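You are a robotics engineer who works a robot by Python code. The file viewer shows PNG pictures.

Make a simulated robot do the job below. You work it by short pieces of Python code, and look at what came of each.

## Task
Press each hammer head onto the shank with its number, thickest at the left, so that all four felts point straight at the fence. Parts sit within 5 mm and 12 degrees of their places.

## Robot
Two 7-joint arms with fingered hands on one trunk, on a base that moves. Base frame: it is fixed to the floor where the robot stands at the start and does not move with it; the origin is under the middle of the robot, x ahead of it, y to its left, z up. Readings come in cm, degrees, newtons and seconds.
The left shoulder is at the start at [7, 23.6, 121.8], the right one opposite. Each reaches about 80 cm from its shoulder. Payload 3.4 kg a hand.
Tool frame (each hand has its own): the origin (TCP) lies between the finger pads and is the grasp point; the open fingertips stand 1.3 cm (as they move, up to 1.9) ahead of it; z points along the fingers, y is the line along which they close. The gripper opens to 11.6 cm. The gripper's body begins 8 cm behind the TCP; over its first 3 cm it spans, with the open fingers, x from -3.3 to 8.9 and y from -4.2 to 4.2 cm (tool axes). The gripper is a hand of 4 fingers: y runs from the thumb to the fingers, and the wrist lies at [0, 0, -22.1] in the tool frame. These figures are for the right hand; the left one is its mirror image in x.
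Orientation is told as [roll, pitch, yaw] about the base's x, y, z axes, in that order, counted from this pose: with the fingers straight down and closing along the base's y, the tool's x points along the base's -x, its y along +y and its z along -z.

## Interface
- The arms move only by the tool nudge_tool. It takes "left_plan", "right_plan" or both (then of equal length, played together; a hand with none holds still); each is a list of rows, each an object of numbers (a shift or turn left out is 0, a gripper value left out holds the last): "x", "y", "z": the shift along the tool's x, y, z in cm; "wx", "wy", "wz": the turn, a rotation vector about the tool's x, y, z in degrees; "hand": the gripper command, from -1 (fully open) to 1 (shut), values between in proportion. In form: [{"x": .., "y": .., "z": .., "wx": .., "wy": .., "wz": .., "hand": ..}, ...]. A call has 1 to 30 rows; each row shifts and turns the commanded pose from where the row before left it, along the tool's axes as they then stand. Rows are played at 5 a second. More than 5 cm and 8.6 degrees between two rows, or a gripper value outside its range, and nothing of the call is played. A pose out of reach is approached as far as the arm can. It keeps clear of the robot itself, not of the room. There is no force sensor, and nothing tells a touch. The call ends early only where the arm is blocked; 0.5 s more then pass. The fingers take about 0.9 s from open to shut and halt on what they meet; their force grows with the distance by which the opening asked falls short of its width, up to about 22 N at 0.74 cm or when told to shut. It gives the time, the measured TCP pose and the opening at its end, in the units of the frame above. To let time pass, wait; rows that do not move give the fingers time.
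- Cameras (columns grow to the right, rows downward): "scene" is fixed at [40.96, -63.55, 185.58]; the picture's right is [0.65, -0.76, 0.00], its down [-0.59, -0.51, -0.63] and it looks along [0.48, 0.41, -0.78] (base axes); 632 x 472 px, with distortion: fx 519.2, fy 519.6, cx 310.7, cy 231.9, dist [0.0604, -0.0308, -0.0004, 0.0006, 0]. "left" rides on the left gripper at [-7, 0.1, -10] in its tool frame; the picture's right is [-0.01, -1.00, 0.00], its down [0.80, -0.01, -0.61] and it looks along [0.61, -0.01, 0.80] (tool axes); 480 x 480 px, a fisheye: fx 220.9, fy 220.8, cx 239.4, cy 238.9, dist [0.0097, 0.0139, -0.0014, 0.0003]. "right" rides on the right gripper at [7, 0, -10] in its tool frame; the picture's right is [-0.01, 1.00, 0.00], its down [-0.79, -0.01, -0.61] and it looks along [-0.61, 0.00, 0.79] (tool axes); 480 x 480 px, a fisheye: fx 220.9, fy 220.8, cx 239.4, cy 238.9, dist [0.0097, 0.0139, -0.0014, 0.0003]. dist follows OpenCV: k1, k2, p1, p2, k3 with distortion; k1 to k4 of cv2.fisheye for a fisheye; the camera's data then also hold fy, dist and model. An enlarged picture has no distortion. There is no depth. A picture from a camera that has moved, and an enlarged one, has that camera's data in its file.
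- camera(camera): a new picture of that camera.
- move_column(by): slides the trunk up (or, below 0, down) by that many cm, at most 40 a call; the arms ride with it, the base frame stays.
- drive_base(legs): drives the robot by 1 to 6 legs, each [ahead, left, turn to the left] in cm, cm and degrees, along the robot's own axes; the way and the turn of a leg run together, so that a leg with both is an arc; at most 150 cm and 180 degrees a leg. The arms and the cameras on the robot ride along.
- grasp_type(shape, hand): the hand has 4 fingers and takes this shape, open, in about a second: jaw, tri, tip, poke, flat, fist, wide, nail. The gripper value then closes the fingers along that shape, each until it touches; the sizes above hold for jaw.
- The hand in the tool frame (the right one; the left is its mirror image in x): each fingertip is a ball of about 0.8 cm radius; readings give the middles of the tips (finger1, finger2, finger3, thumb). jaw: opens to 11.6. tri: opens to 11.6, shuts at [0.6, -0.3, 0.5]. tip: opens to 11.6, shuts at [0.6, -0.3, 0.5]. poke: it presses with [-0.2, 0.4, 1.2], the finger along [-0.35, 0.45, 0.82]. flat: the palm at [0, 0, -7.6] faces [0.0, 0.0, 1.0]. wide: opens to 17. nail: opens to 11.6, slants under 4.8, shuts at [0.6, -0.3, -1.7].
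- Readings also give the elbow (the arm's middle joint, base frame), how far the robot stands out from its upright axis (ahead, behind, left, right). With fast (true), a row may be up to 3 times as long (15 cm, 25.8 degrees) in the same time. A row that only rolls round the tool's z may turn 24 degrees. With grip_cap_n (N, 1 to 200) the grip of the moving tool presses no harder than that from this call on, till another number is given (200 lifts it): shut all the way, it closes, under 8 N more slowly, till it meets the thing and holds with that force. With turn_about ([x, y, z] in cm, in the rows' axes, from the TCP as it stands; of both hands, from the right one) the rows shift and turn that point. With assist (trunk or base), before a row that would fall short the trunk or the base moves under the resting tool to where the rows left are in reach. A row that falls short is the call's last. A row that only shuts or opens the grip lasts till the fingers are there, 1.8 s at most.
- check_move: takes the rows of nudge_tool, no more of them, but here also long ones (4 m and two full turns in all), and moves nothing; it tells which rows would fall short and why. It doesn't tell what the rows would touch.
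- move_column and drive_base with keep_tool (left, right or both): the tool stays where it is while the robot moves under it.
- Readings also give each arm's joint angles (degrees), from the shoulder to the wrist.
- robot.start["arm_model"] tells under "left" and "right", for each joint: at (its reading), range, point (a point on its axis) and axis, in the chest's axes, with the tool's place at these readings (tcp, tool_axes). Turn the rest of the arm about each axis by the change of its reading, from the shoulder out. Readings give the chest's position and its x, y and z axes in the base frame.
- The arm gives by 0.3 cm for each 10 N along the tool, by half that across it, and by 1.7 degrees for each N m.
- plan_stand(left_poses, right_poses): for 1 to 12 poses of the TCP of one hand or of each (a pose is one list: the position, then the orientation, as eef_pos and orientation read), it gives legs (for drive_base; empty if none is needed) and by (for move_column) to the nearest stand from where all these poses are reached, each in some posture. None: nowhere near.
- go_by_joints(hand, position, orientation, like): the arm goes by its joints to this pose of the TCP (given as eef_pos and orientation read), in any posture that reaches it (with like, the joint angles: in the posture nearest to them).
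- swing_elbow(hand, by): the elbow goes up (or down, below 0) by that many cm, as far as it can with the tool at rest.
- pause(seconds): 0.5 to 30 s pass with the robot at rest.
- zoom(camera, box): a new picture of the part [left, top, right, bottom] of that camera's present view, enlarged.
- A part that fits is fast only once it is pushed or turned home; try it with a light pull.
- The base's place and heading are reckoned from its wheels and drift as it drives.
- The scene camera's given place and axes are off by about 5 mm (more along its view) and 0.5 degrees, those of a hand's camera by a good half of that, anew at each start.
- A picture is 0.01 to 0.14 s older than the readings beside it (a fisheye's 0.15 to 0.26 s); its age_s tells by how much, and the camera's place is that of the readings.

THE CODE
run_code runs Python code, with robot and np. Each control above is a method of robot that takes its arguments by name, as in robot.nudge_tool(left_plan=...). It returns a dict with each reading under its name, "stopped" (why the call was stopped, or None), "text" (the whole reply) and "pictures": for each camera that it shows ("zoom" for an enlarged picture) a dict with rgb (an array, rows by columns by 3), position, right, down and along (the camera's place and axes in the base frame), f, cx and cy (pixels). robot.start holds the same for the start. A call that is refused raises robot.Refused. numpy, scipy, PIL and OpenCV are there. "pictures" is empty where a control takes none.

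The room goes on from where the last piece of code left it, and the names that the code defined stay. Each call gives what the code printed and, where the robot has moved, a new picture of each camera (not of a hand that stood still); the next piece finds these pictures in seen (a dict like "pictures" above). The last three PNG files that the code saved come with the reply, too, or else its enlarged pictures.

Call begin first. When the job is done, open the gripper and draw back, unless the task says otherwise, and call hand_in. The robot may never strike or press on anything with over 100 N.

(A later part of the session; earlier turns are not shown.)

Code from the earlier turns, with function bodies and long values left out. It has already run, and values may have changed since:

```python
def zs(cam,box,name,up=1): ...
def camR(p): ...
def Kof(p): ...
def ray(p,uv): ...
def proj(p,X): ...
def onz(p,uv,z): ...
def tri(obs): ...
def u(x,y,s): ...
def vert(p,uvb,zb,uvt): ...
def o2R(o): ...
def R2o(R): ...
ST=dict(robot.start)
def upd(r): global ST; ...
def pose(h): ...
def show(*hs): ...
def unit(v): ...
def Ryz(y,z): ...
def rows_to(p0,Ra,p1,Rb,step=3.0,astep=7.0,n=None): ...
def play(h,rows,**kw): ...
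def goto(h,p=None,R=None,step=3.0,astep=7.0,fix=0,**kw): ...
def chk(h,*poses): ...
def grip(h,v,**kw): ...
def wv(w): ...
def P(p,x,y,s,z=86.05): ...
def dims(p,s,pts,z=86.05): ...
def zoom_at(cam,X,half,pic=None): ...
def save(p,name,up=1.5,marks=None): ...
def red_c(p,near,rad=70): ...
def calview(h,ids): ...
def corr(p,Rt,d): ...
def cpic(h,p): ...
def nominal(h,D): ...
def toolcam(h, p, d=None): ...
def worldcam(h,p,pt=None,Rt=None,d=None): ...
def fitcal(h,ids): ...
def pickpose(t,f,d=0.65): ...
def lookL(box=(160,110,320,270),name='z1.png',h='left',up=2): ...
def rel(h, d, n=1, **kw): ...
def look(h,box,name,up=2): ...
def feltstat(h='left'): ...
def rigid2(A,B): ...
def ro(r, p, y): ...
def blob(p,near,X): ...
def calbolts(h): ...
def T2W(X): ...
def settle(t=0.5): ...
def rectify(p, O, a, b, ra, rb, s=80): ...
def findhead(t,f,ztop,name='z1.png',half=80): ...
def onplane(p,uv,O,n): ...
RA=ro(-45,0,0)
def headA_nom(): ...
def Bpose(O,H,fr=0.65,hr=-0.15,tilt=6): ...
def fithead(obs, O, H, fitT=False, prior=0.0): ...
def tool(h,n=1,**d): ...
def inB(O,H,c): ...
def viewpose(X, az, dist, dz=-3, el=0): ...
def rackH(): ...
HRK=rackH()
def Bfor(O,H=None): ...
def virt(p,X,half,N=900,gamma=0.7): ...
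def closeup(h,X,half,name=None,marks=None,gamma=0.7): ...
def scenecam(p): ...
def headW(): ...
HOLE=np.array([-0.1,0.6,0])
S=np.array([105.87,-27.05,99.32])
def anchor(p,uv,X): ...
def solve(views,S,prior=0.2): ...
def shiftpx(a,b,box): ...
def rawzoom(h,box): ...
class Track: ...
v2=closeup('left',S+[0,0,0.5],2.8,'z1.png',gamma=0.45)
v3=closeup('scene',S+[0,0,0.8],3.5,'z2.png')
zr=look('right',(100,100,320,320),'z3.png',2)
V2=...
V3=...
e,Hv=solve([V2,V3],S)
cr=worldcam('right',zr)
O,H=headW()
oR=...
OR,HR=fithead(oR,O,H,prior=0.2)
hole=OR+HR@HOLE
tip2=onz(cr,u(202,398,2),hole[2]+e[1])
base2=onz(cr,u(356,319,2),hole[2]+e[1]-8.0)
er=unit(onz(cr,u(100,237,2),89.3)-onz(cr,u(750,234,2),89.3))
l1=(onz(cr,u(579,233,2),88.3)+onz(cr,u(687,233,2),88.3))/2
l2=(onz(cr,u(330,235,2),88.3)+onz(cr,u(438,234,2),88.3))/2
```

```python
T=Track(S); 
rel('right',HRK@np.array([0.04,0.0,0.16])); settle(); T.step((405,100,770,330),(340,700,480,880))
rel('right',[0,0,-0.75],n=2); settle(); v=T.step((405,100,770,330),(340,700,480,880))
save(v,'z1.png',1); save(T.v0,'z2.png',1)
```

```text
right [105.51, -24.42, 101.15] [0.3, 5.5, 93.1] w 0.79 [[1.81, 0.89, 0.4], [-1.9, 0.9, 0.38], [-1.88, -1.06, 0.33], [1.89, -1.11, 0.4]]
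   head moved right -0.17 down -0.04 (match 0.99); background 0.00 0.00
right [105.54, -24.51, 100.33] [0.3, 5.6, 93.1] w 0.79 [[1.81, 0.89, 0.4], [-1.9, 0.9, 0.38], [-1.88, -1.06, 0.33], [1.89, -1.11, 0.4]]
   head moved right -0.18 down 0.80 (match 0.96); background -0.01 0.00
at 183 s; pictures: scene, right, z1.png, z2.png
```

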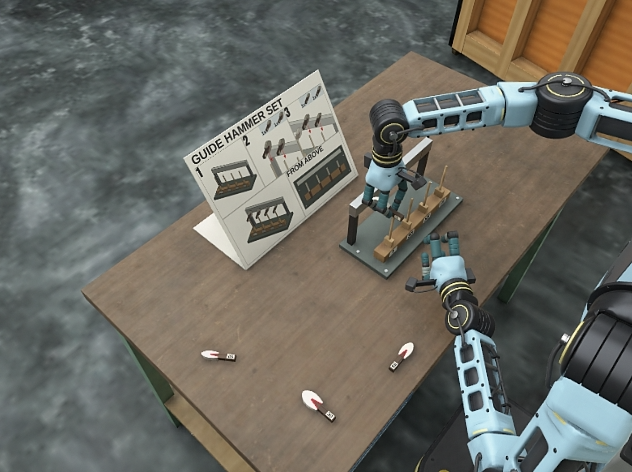

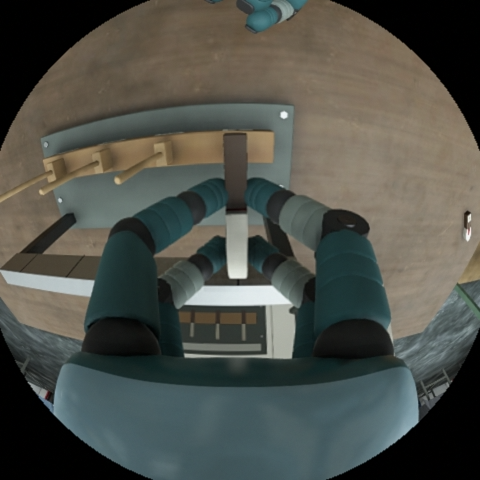

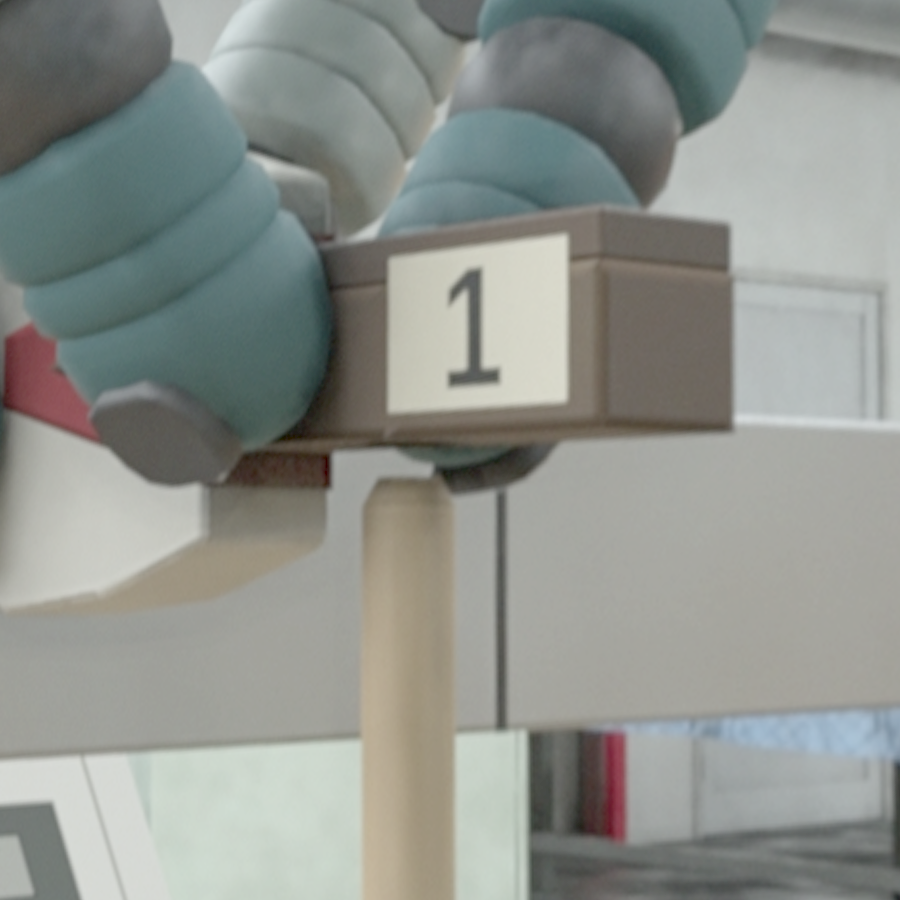

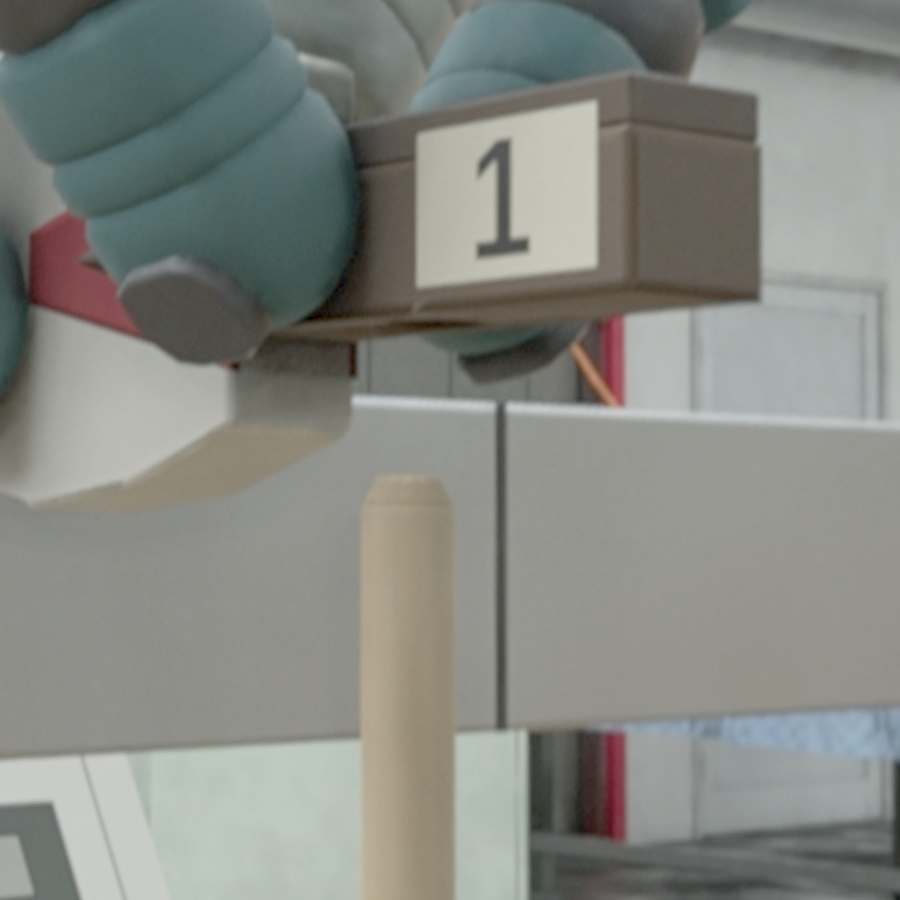

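```python
T=Track(S); hb=(380,220,740,400); sb=(340,700,480,880)
for k in range(3):
    rel('right',np.array([0,0,-0.25])+(-0.025*HRK[:,2] if k==0 else 0)); settle(); v=T.step(hb,sb)
T.sheet('z1.png')
```

```text
right [105.49, -24.49, 100.16] [0.3, 5.5, 93.1] w 0.79 [[1.81, 0.89, 0.4], [-1.9, 0.9, 0.38], [-1.88, -1.06, 0.33], [1.89, -1.11, 0.4]]
   head moved right 0.02 down 0.25 (match 1.00); background 0.02 -0.01
right [105.46, -24.57, 99.91] [0.3, 5.5, 93.0] w 0.79 [[1.81, 0.89, 0.4], [-1.9, 0.9, 0.38], [-1.88, -1.06, 0.33], [1.89, -1.11, 0.4]]
   head moved right 0.02 down 0.40 (match 1.00); background 0.03 -0.01
right [105.48, -24.55, 99.88] [0.3, 5.6, 93.0] w 0.79 [[1.81, 0.89, 0.4], [-1.9, 0.9, 0.38], [-1.88, -1.06, 0.33], [1.89, -1.11, 0.4]]
   head moved right 0.00 down 0.47 (match 0.99); background 0.02 -0.01
at 186 s; pictures: scene, right, z1.png
```

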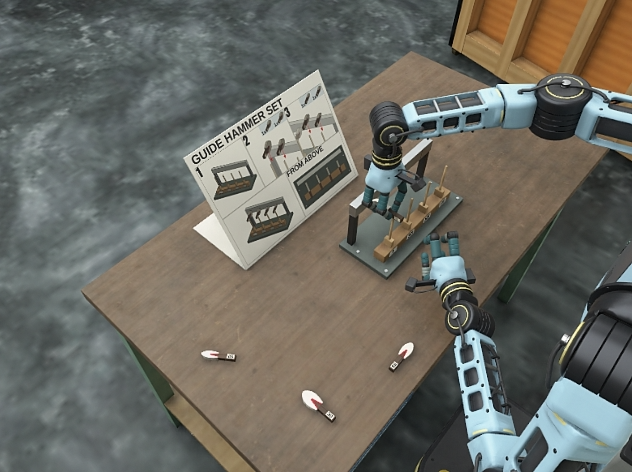

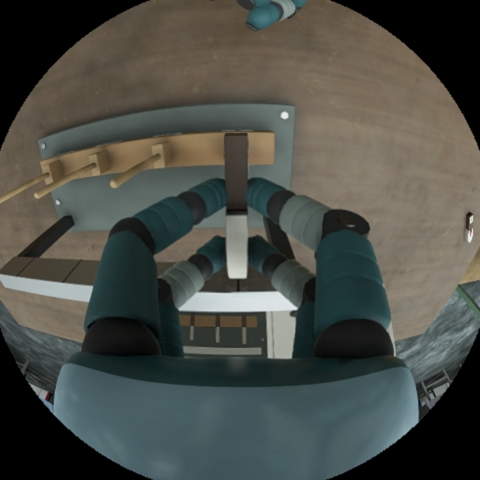

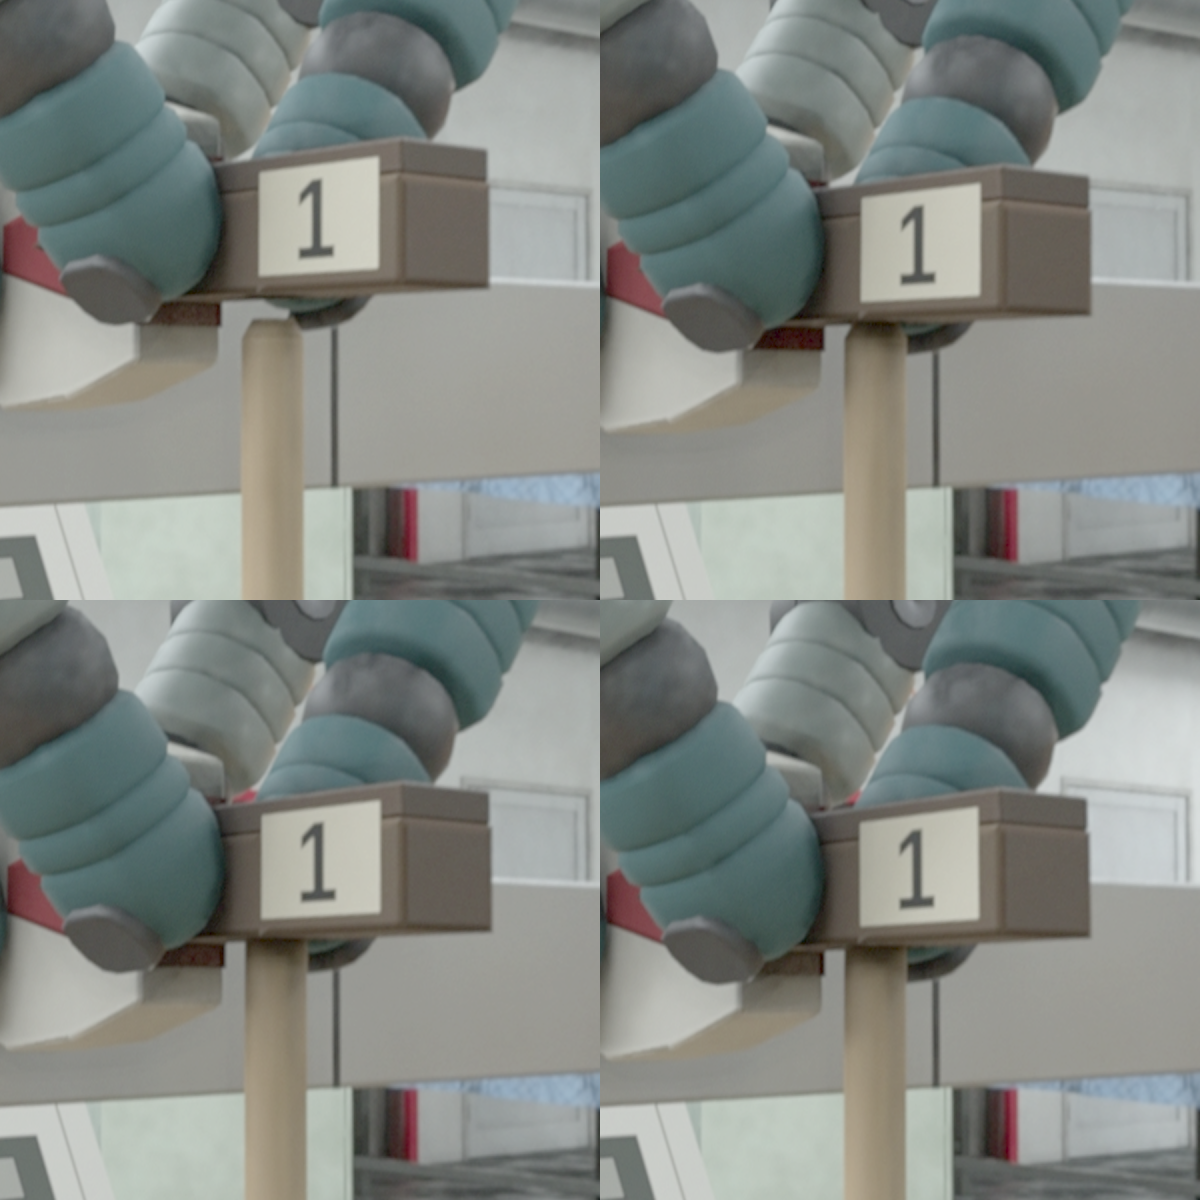

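```python
for k in range(4):
    rel('right',np.array([0,0,-0.25])); settle(); v=T.step(hb,sb)
T.sheet('z1.png')
```

```text
right [105.53, -24.49, 99.71] [0.3, 5.8, 93.0] w 0.78 [[1.93, 0.97, 0.41], [-1.9, 0.9, 0.38], [-1.88, -1.06, 0.33], [1.96, -1.02, 0.45]]
   head moved right -0.01 down 0.59 (match 0.99); background 0.01 0.00
right [105.49, -24.44, 99.45] [0.3, 5.9, 93.1] w 0.79 [[1.9, 0.88, 0.42], [-1.9, 0.9, 0.38], [-1.88, -1.06, 0.33], [1.96, -1.02, 0.45]]
   head moved right -0.02 down 0.69 (match 0.98); background -0.01 0.01
right [105.63, -24.57, 99.17] [0.3, 6.0, 93.2] w 0.84 [[1.9, 0.88, 0.42], [-1.9, 0.9, 0.38], [-1.88, -1.06, 0.33], [1.93, -1.04, 0.29]]
   head moved right -0.06 down 1.05 (match 0.99); background -0.04 0.02
right [105.46, -24.52, 98.9] [0.2, 5.8, 93.1] w 0.84 [[1.9, 0.88, 0.42], [-1.9, 0.9, 0.38], [-1.88, -1.06, 0.33], [1.93, -1.04, 0.29]]
   head moved right -0.07 down 1.19 (match 0.98); background -0.05 0.02
at 191 s; pictures: scene, right, z1.png
```

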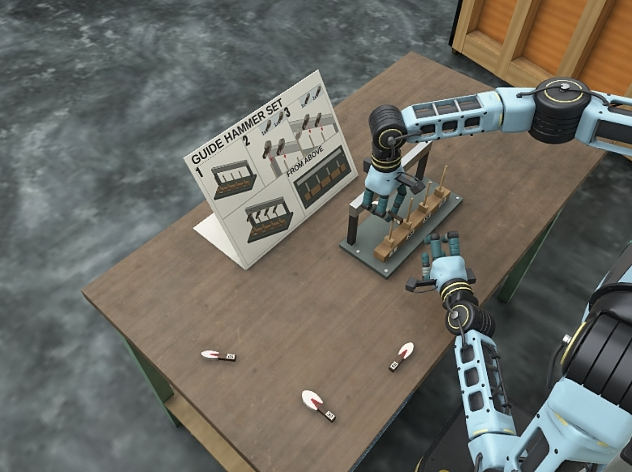

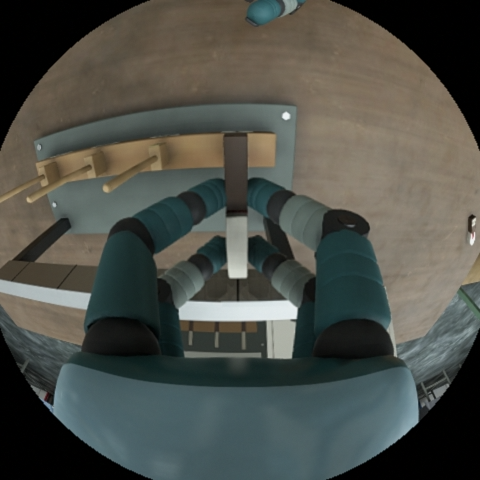

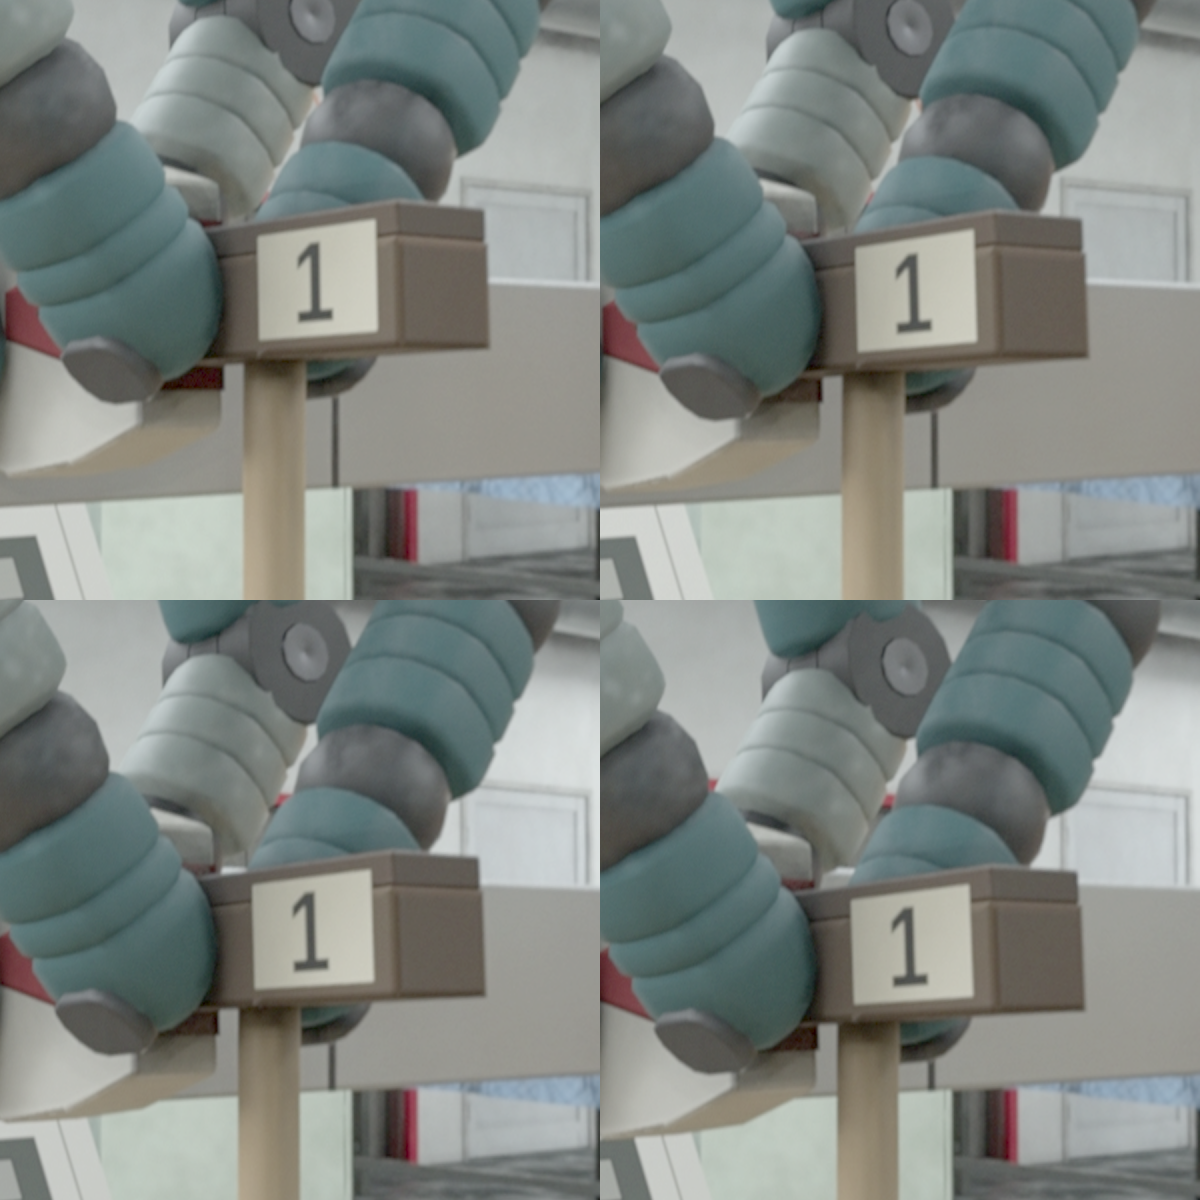

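```python
for k in range(2):
    rel('right',np.array([0,0,-0.2])); settle(); v=T.step(hb,sb)
rel('right',np.array([0,0,0.8]),n=2); settle(); v=T.step(hb,sb)
T.sheet('z1.png')
```

```text
right [105.52, -24.51, 98.98] [0.3, 6.0, 93.1] w 0.85 [[1.9, 0.88, 0.42], [-1.9, 0.9, 0.38], [-1.88, -1.06, 0.33], [1.93, -1.04, 0.29]]
   head moved right -0.07 down 1.19 (match 0.98); background -0.06 0.02
right [105.54, -24.56, 98.85] [0.3, 6.1, 93.1] w 0.91 [[1.9, 0.88, 0.42], [-1.9, 0.9, 0.38], [-1.88, -1.06, 0.33], [1.93, -1.04, 0.29]]
   head moved right -0.06 down 1.18 (match 0.97); background -0.05 0.04
right [105.53, -24.44, 99.08] [0.2, 5.7, 93.2] w 0.88 [[1.9, 0.88, 0.42], [-1.9, 0.9, 0.38], [-1.88, -1.06, 0.33], [1.93, -1.04, 0.29]]
   head moved right -0.02 down 1.24 (match 0.99); background -0.02 0.02
at 194 s; pictures: scene, z1.png
```

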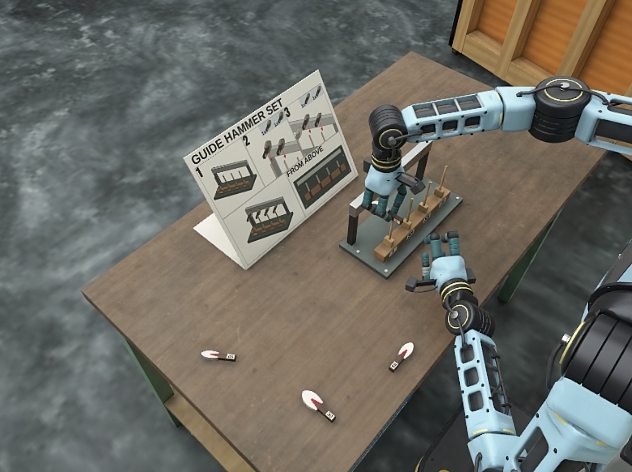

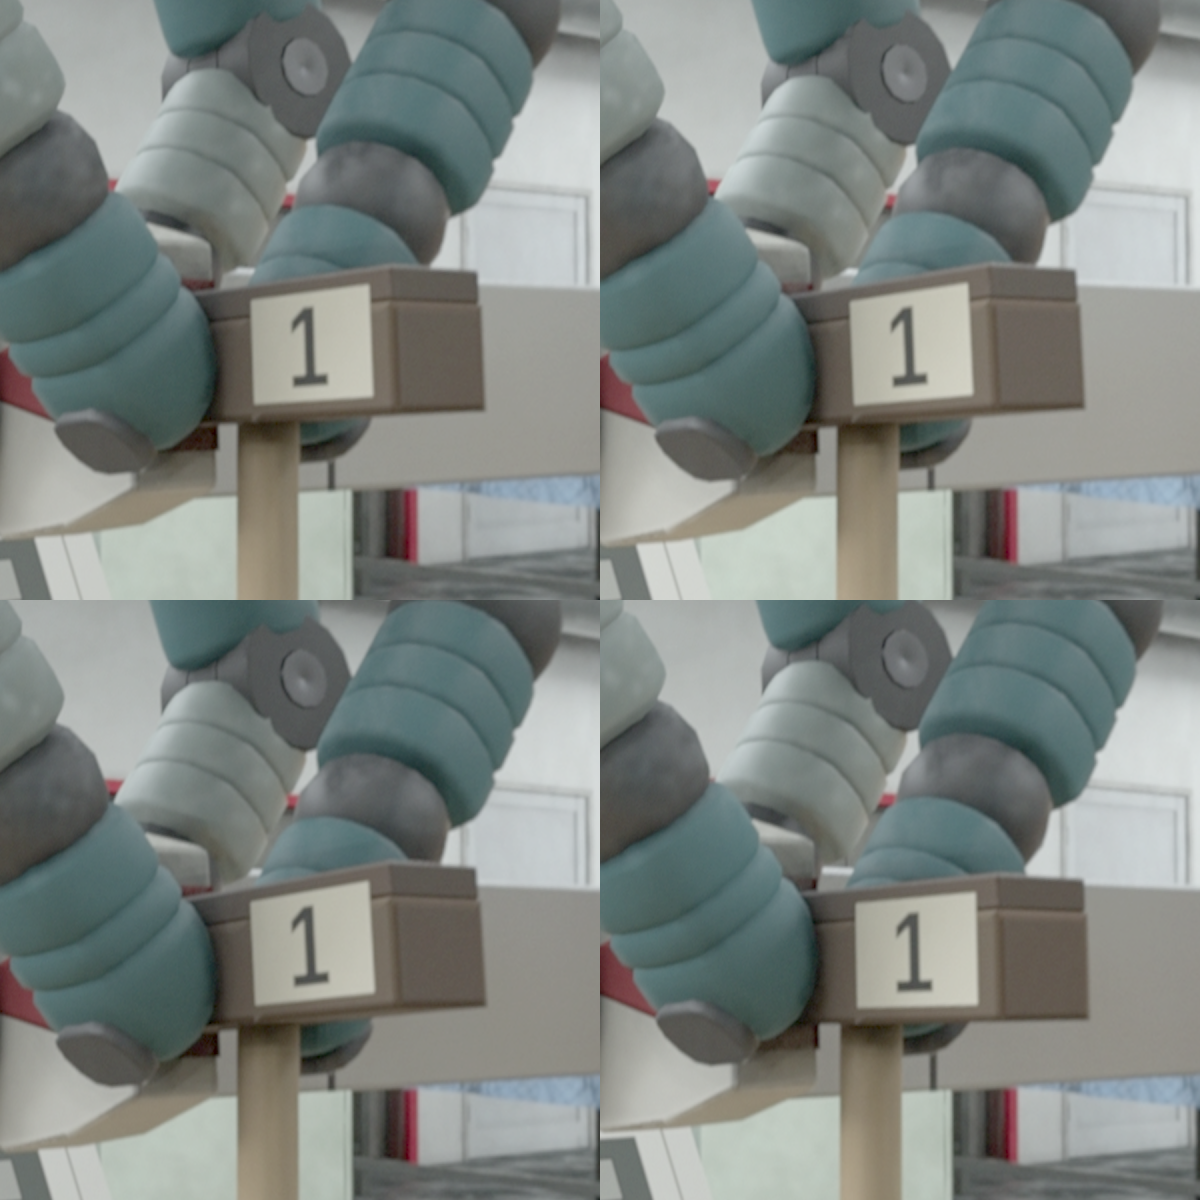

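```python
rel('right',np.array([0,0,0.25])); settle(); v=T.step(hb,sb)
rel('right',np.array([0,0,-0.2])); settle(); v=T.step(hb,sb)
grip('right',wv(3.4)); settle(); v=T.step(hb,sb)
rel('right',np.array([0,0,7]),n=4); settle(); v=T.step(hb,sb)
T.sheet('z1.png')
v=closeup('left',S+[0,2,0],6,'z2.png')
```

```text
right [105.57, -24.46, 99.14] [0.2, 5.6, 93.1] w 0.87 [[1.9, 0.88, 0.42], [-1.9, 0.9, 0.38], [-1.88, -1.06, 0.33], [1.93, -1.04, 0.29]]
   head moved right -0.02 down 1.25 (match 0.98); background -0.02 0.01
right [105.56, -24.46, 99.15] [0.3, 5.6, 93.1] w 0.73 [[1.9, 0.88, 0.42], [-1.9, 0.9, 0.38], [-1.93, -1.03, 0.38], [1.9, -1.1, 0.45]]
   head moved right -0.04 down 1.24 (match 0.98); background -0.04 0.01
right width 3.52 [[1.92, 2.63, 0.42], [-1.84, 2.47, 0.53], [-1.85, -2.48, 0.56], [1.9, -2.69, 0.5]]
   head moved right 0.01 down 1.19 (match 0.96); background 0.01 0.00
right [105.63, -24.48, 105.98] [0.3, 5.6, 93.1] w 3.54 [[1.92, 2.63, 0.42], [-1.84, 2.47, 0.53], [-1.85, -2.48, 0.56], [1.9, -2.69, 0.5]]
   head moved right 0.01 down 1.19 (match 0.96); background 0.01 0.00
at 200 s; pictures: scene, right, z1.png, z2.png
```

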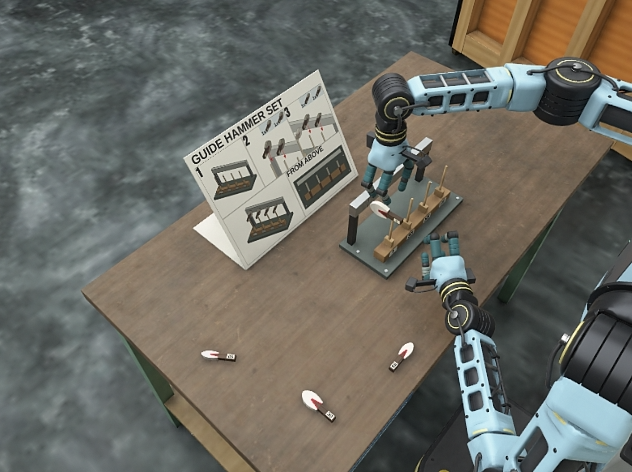

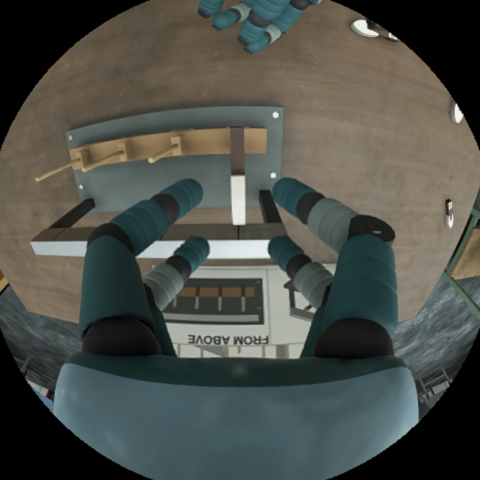

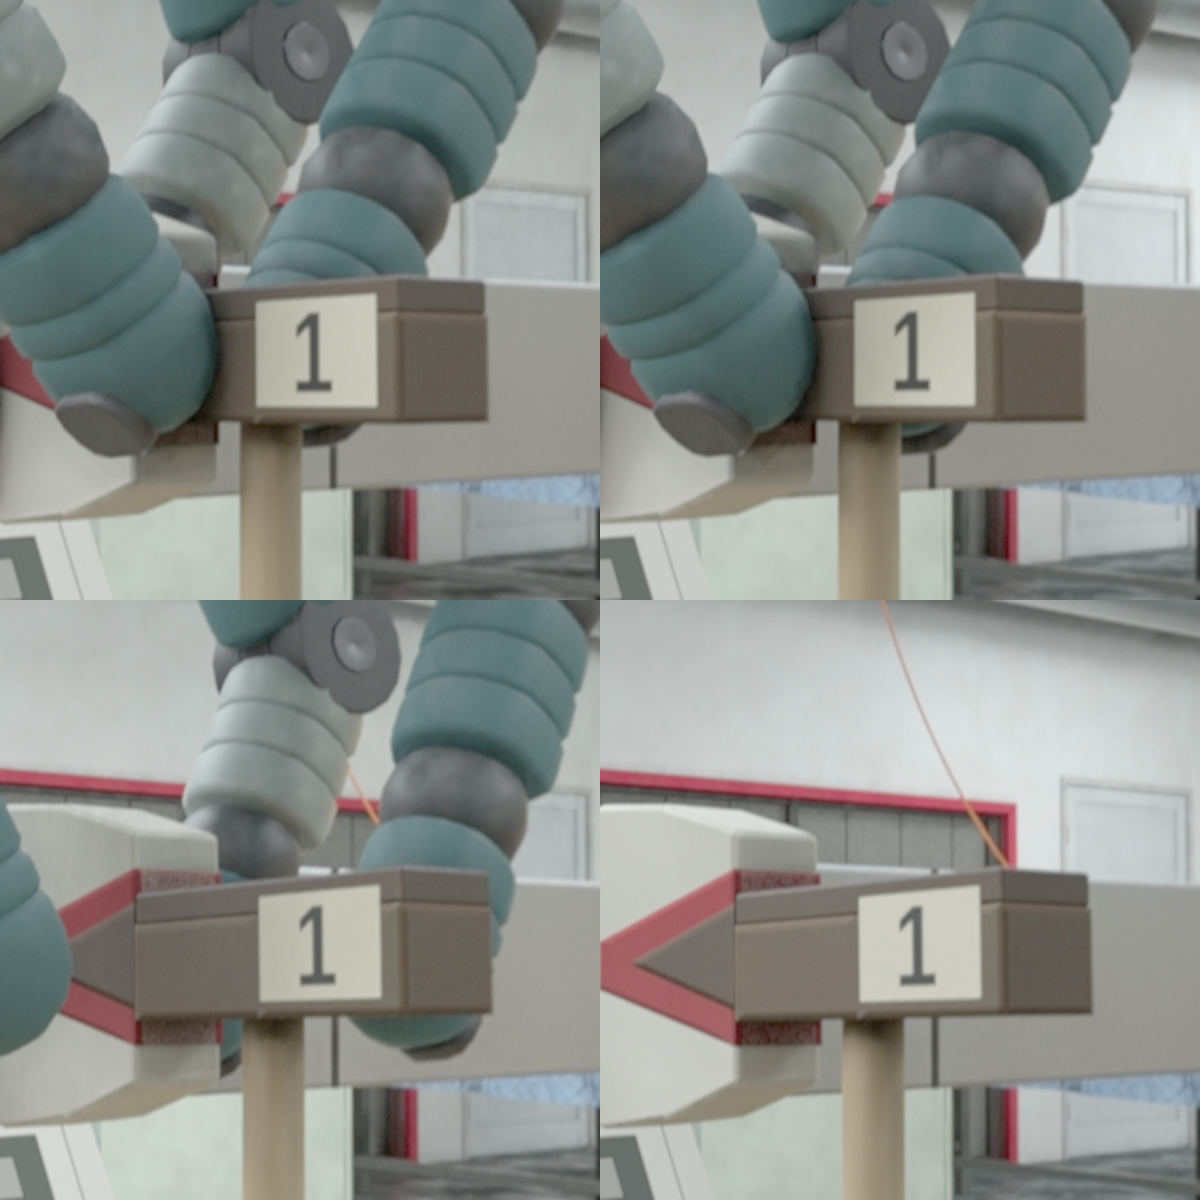

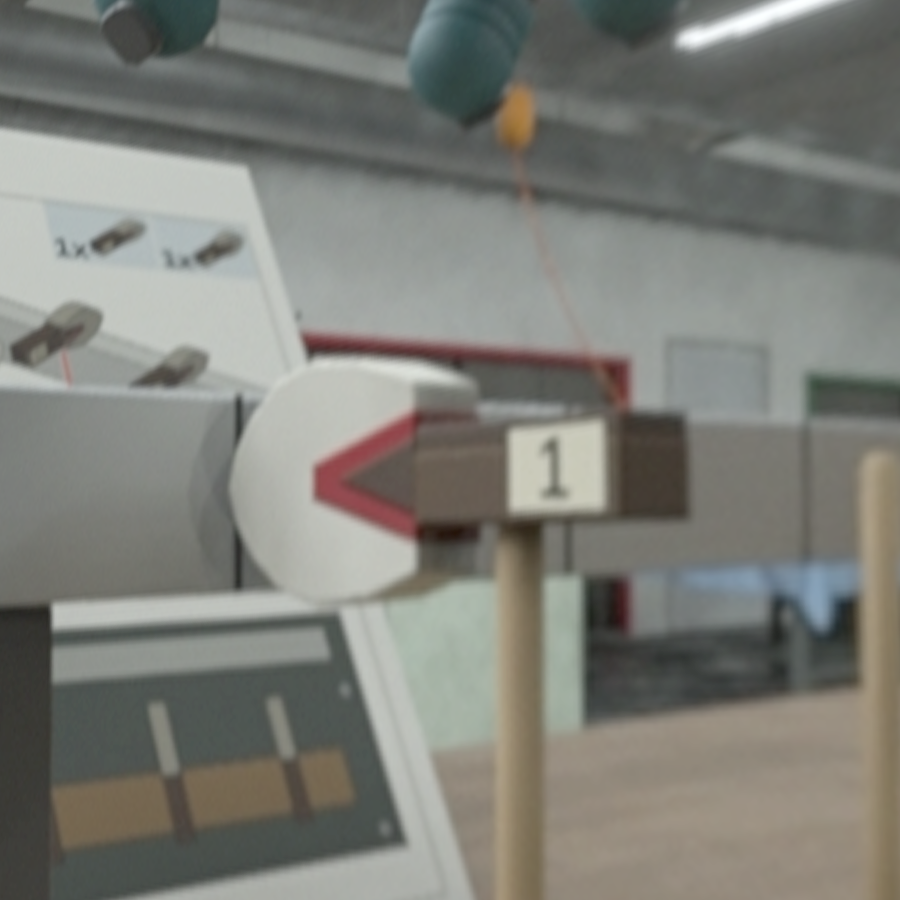

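```python
goto('right',[122,-36,108],ro(0,0,0))
p,R=viewpose(S,8,16,-3.5,10)
goto('left',p+[-5,-5,3],R); goto('left',[90,-46,99],RA); goto('left',[76,-44,98],ro(0,0,0))
settle(); show()
pl=worldcam('left',robot.camera(camera='left')['pictures']['left']); save(pl,'z1.png',2)
```

```text
right at [121.93 -35.78 107.82] err [-0.07  0.22 -0.18] ang 0.3
left at [ 96.6  -39.91  99.59] err [-0.01  0.15 -0.02] ang 0.17
left at [ 89.92 -46.23  99.1 ] err [-0.08 -0.23  0.1 ] ang 0.1
left at [ 76.06 -44.02  97.99] err [ 0.06 -0.02 -0.01] ang 0.41
left [76.08, -44.05, 97.98] [-0.1, 0.0, 92.8] w 2.79 q [59.9, 80.2, -74.3, 126.9, -102.6, 81.7, -43.0] elb [57.4, -67.77, 125.21]
right [121.88, -35.87, 107.83] [0.2, -0.2, 92.6] w 3.54 q [94.7, 49.1, -91.8, 114.5, -86.7, 90.0, 155.5] elb [148.96, -50.17, 129.27]
at 209 s; pictures: scene, right, left, z1.png
```

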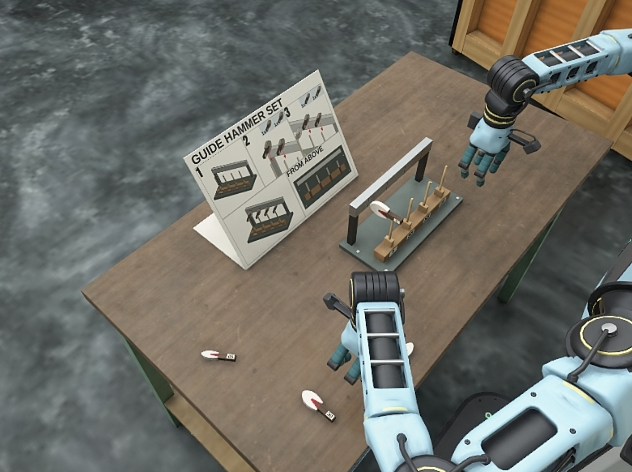

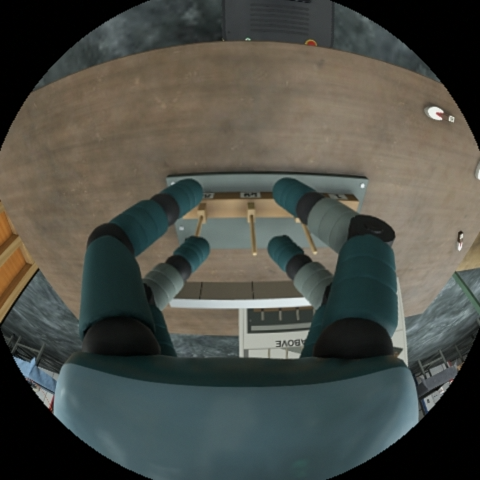

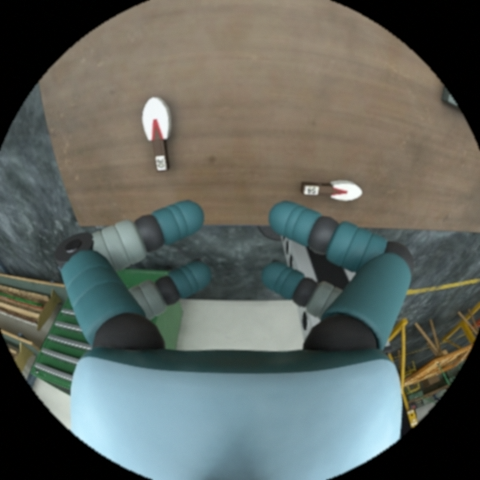

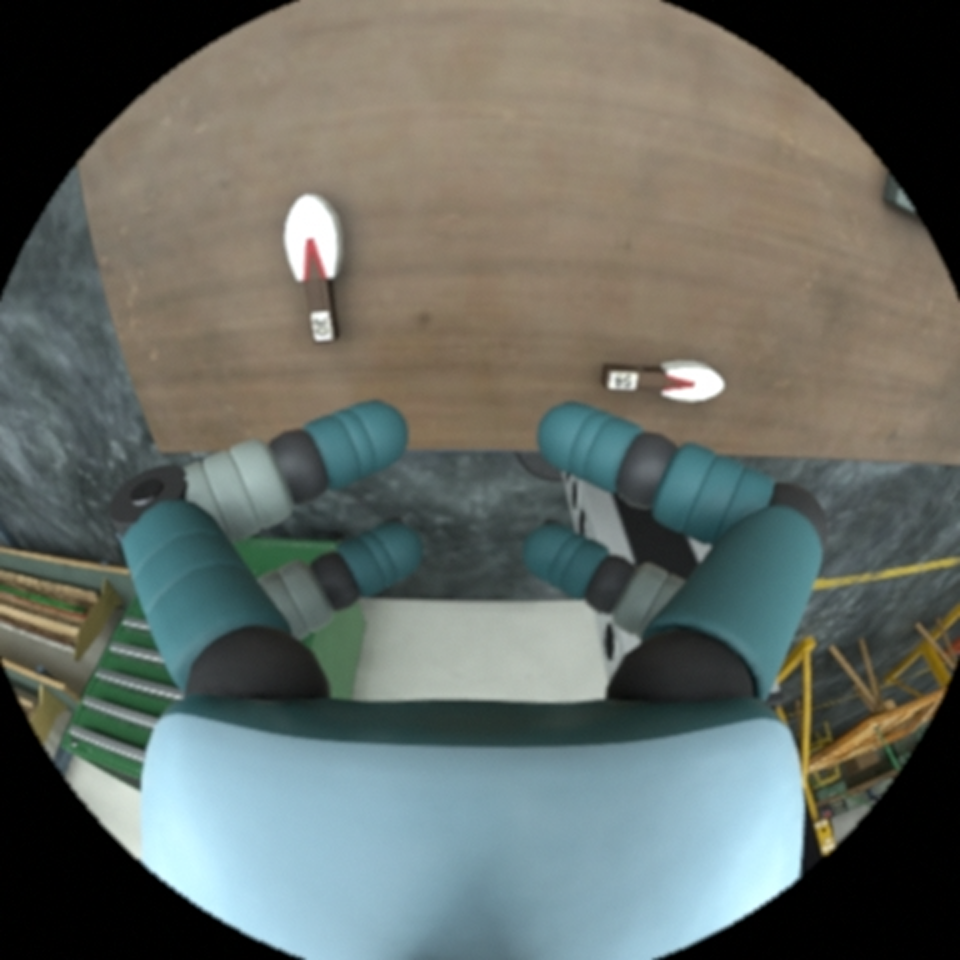

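```python
def approach(t,f,ztop=86.25,d=0.62):
    pp,Rp=pickpose(t,f,d); goto('left',pp+[0,0,92],Rp)
    t,f,z=findhead(t,f,ztop); pp,Rp=pickpose(t,f,d)
    goto('left',pp+[0,0,86.5],Rp,step=1.5)
    t,f,z=findhead(t,f,ztop,'z2.png',100)
    pp,Rp=pickpose(t,f,d); e=pp+[0,0,84.9]-z['pt']; print('last leg',e)
    rel('left',e,n=3); rel('left',[0,0,-0.4],n=2); settle()
    look('left',(160,110,320,270),'z3.png',2)
    return t,f
L=onz(pl,u(322,326,2),86.25); Rr=onz(pl,u(311,240,2),86.25); f30=unit(Rr-L); t30=L-0.99*f30; print(t30,f30)
L=onz(pl,u(623,381,2),86.25); Rr=onz(pl,u(694,384,2),86.25); f59=unit(Rr-L); t59=L-0.99*f59; print(t59,f59)
t30,f30=approach(t30,f30); show('left')
```

```text
[ 67.84 -45.14  86.25] [-0.05  1.    0.  ]
[ 83.43 -46.51  86.25] [1.   0.08 0.  ]
left at [ 67.69 -46.44  92.11] err [-0.22 -0.02  0.11] ang 0.31
tail [ 67.81 -45.16  86.25] f [-0.06  1.    0.  ] label [0.96 1.55] label->red 3.6808384744981417 in tool [-1.16 -0.18  5.89] [-1.    0.01  0.  ]
left at [ 67.97 -46.28  86.32] err [ 0.08  0.16 -0.18] ang 0.46
tail [ 67.95 -45.1   86.25] f [-0.06  1.    0.  ] label [0.94 1.54] label->red 3.679049463734356 in tool [-1.14 -0.07  0.14] [-1.    0.    0.01]
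last leg [ 0.08 -0.14 -1.48]
left [68.05, -46.39, 85.03] [0.2, -0.2, 93.6] w 2.79 [[-1.9, 2.23, -1.69], [1.9, 2.26, -1.77], [1.88, -2.19, -1.88], [-1.87, -2.23, -1.67]]
left [68.03, -46.31, 84.57] [0.1, -0.2, 93.8] w 2.79 [[-1.9, 2.23, -1.69], [1.9, 2.26, -1.77], [1.88, -2.19, -1.88], [-1.87, -2.23, -1.67]]
left [68.04, -46.32, 84.57] [0.1, -0.2, 93.7] w 2.79 q [45.4, 81.8, -83.0, 110.6, -111.5, 57.9, -54.2] elb [57.22, -69.51, 123.68]
at 215 s; pictures: scene, left, z1.png, z2.png, z3.png
```

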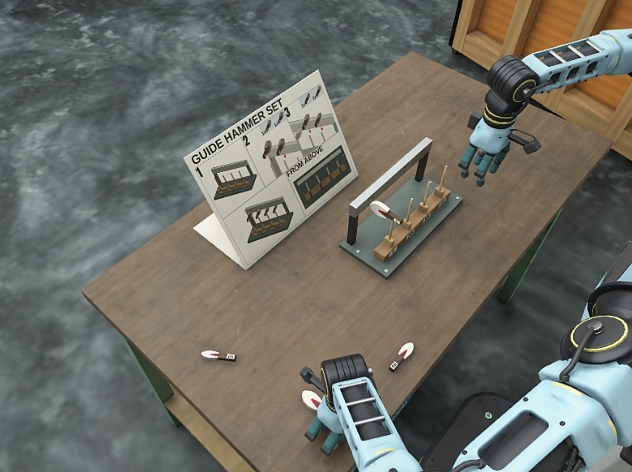

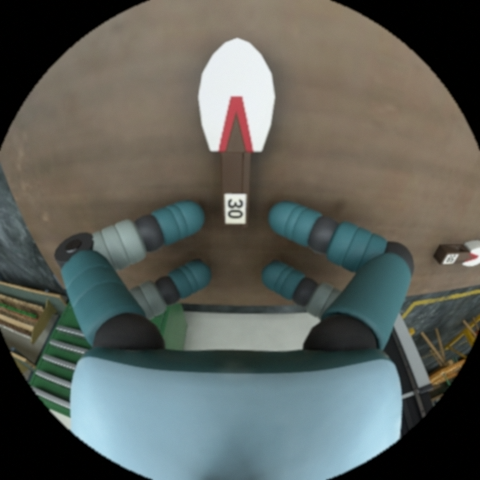

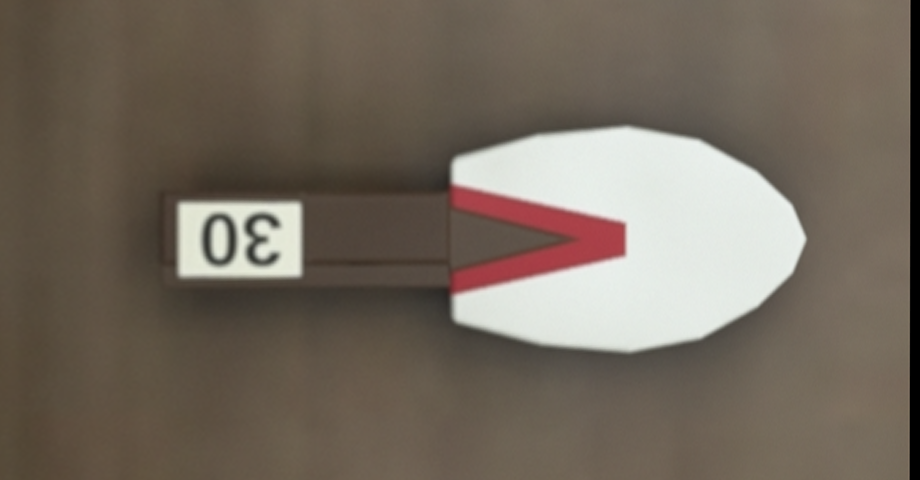

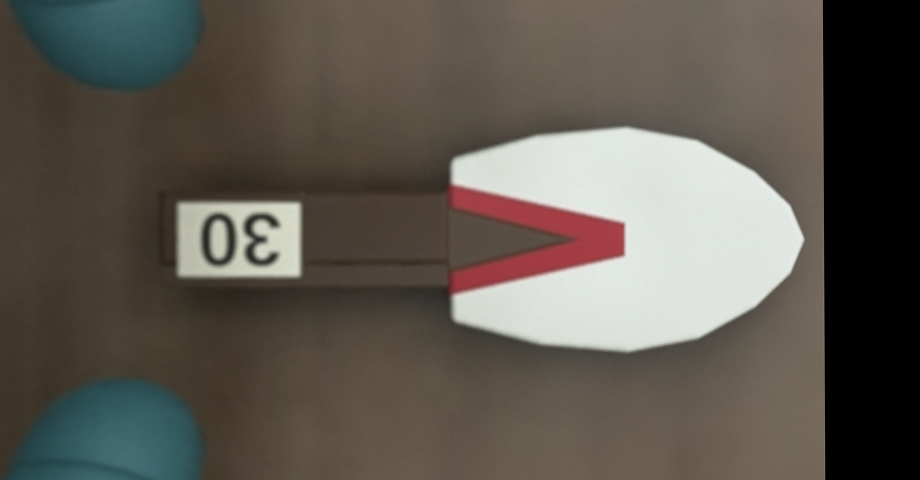

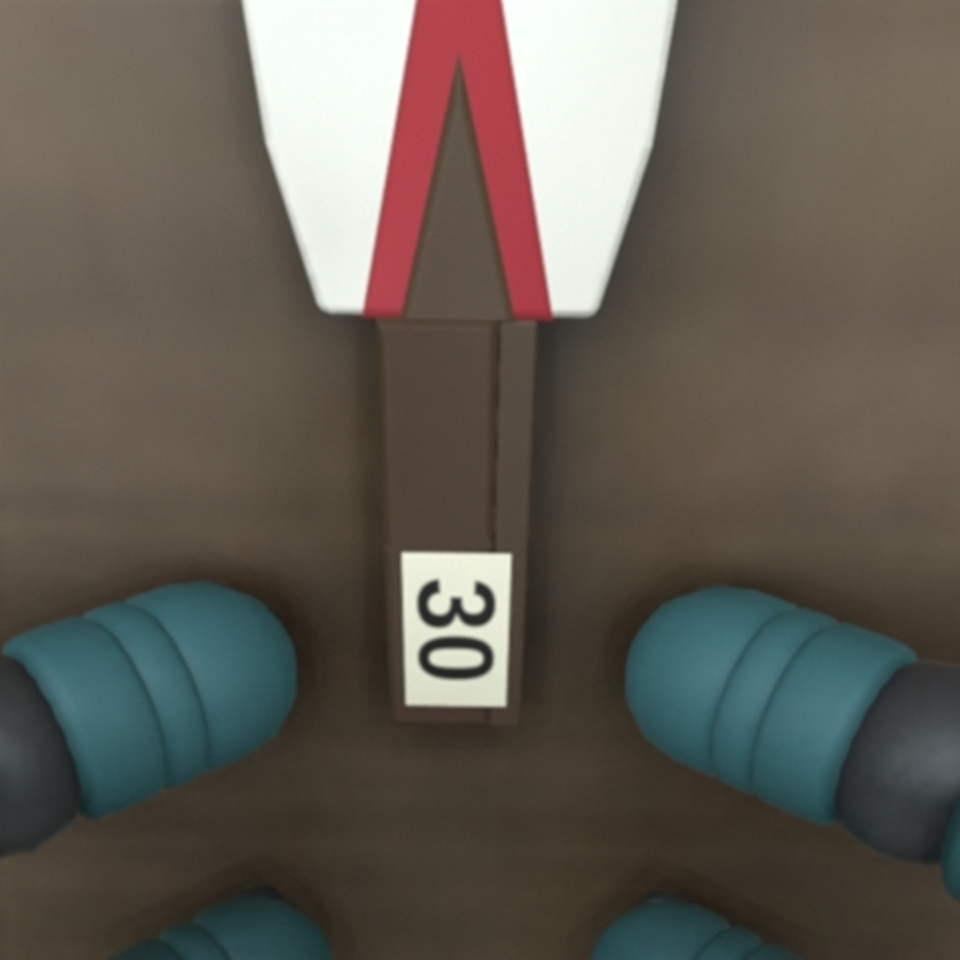

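```python
def pinch():
    grip('left',1,grip_cap_n=5); settle(); feltstat()
    grip('left',1,grip_cap_n=10); settle()
    look('left',(160,110,320,270),'z2.png',1.5)
    rel('left',[0,0,3],n=6); settle(); feltstat()
    look('left',(160,110,320,270),'z3.png',1.5)
rel('left',np.array([0,0,-0.38])); settle(); look('left',(160,110,320,270),'z1.png',2)
pinch()
```

```text
left [68.02, -46.47, 84.27] [0.1, -0.2, 93.8] w 2.79 [[-1.9, 2.23, -1.69], [1.9, 2.26, -1.77], [1.88, -2.19, -1.88], [-1.87, -2.23, -1.67]]
left width 1.05 [[-1.87, 1.42, -1.66], [1.88, 1.24, -1.78], [1.89, -1.3, -1.74], [-1.88, -1.24, -1.68]]
felt 6017 34 150 196 274 217.6
left width 0.41 [[-1.96, 1.23, -1.78], [1.87, 0.46, -1.93], [1.86, -0.67, -1.85], [-1.89, -1.04, -1.82]]
left [68.06, -46.52, 87.25] [0.1, -0.2, 93.7] w 0.4 [[-1.96, 1.23, -1.78], [1.87, 0.46, -1.93], [1.86, -0.67, -1.85], [-1.89, -1.04, -1.82]]
felt 6203 34 151 195 274 220.9
at 221 s; pictures: scene, left, z1.png, z2.png, z3.png
```

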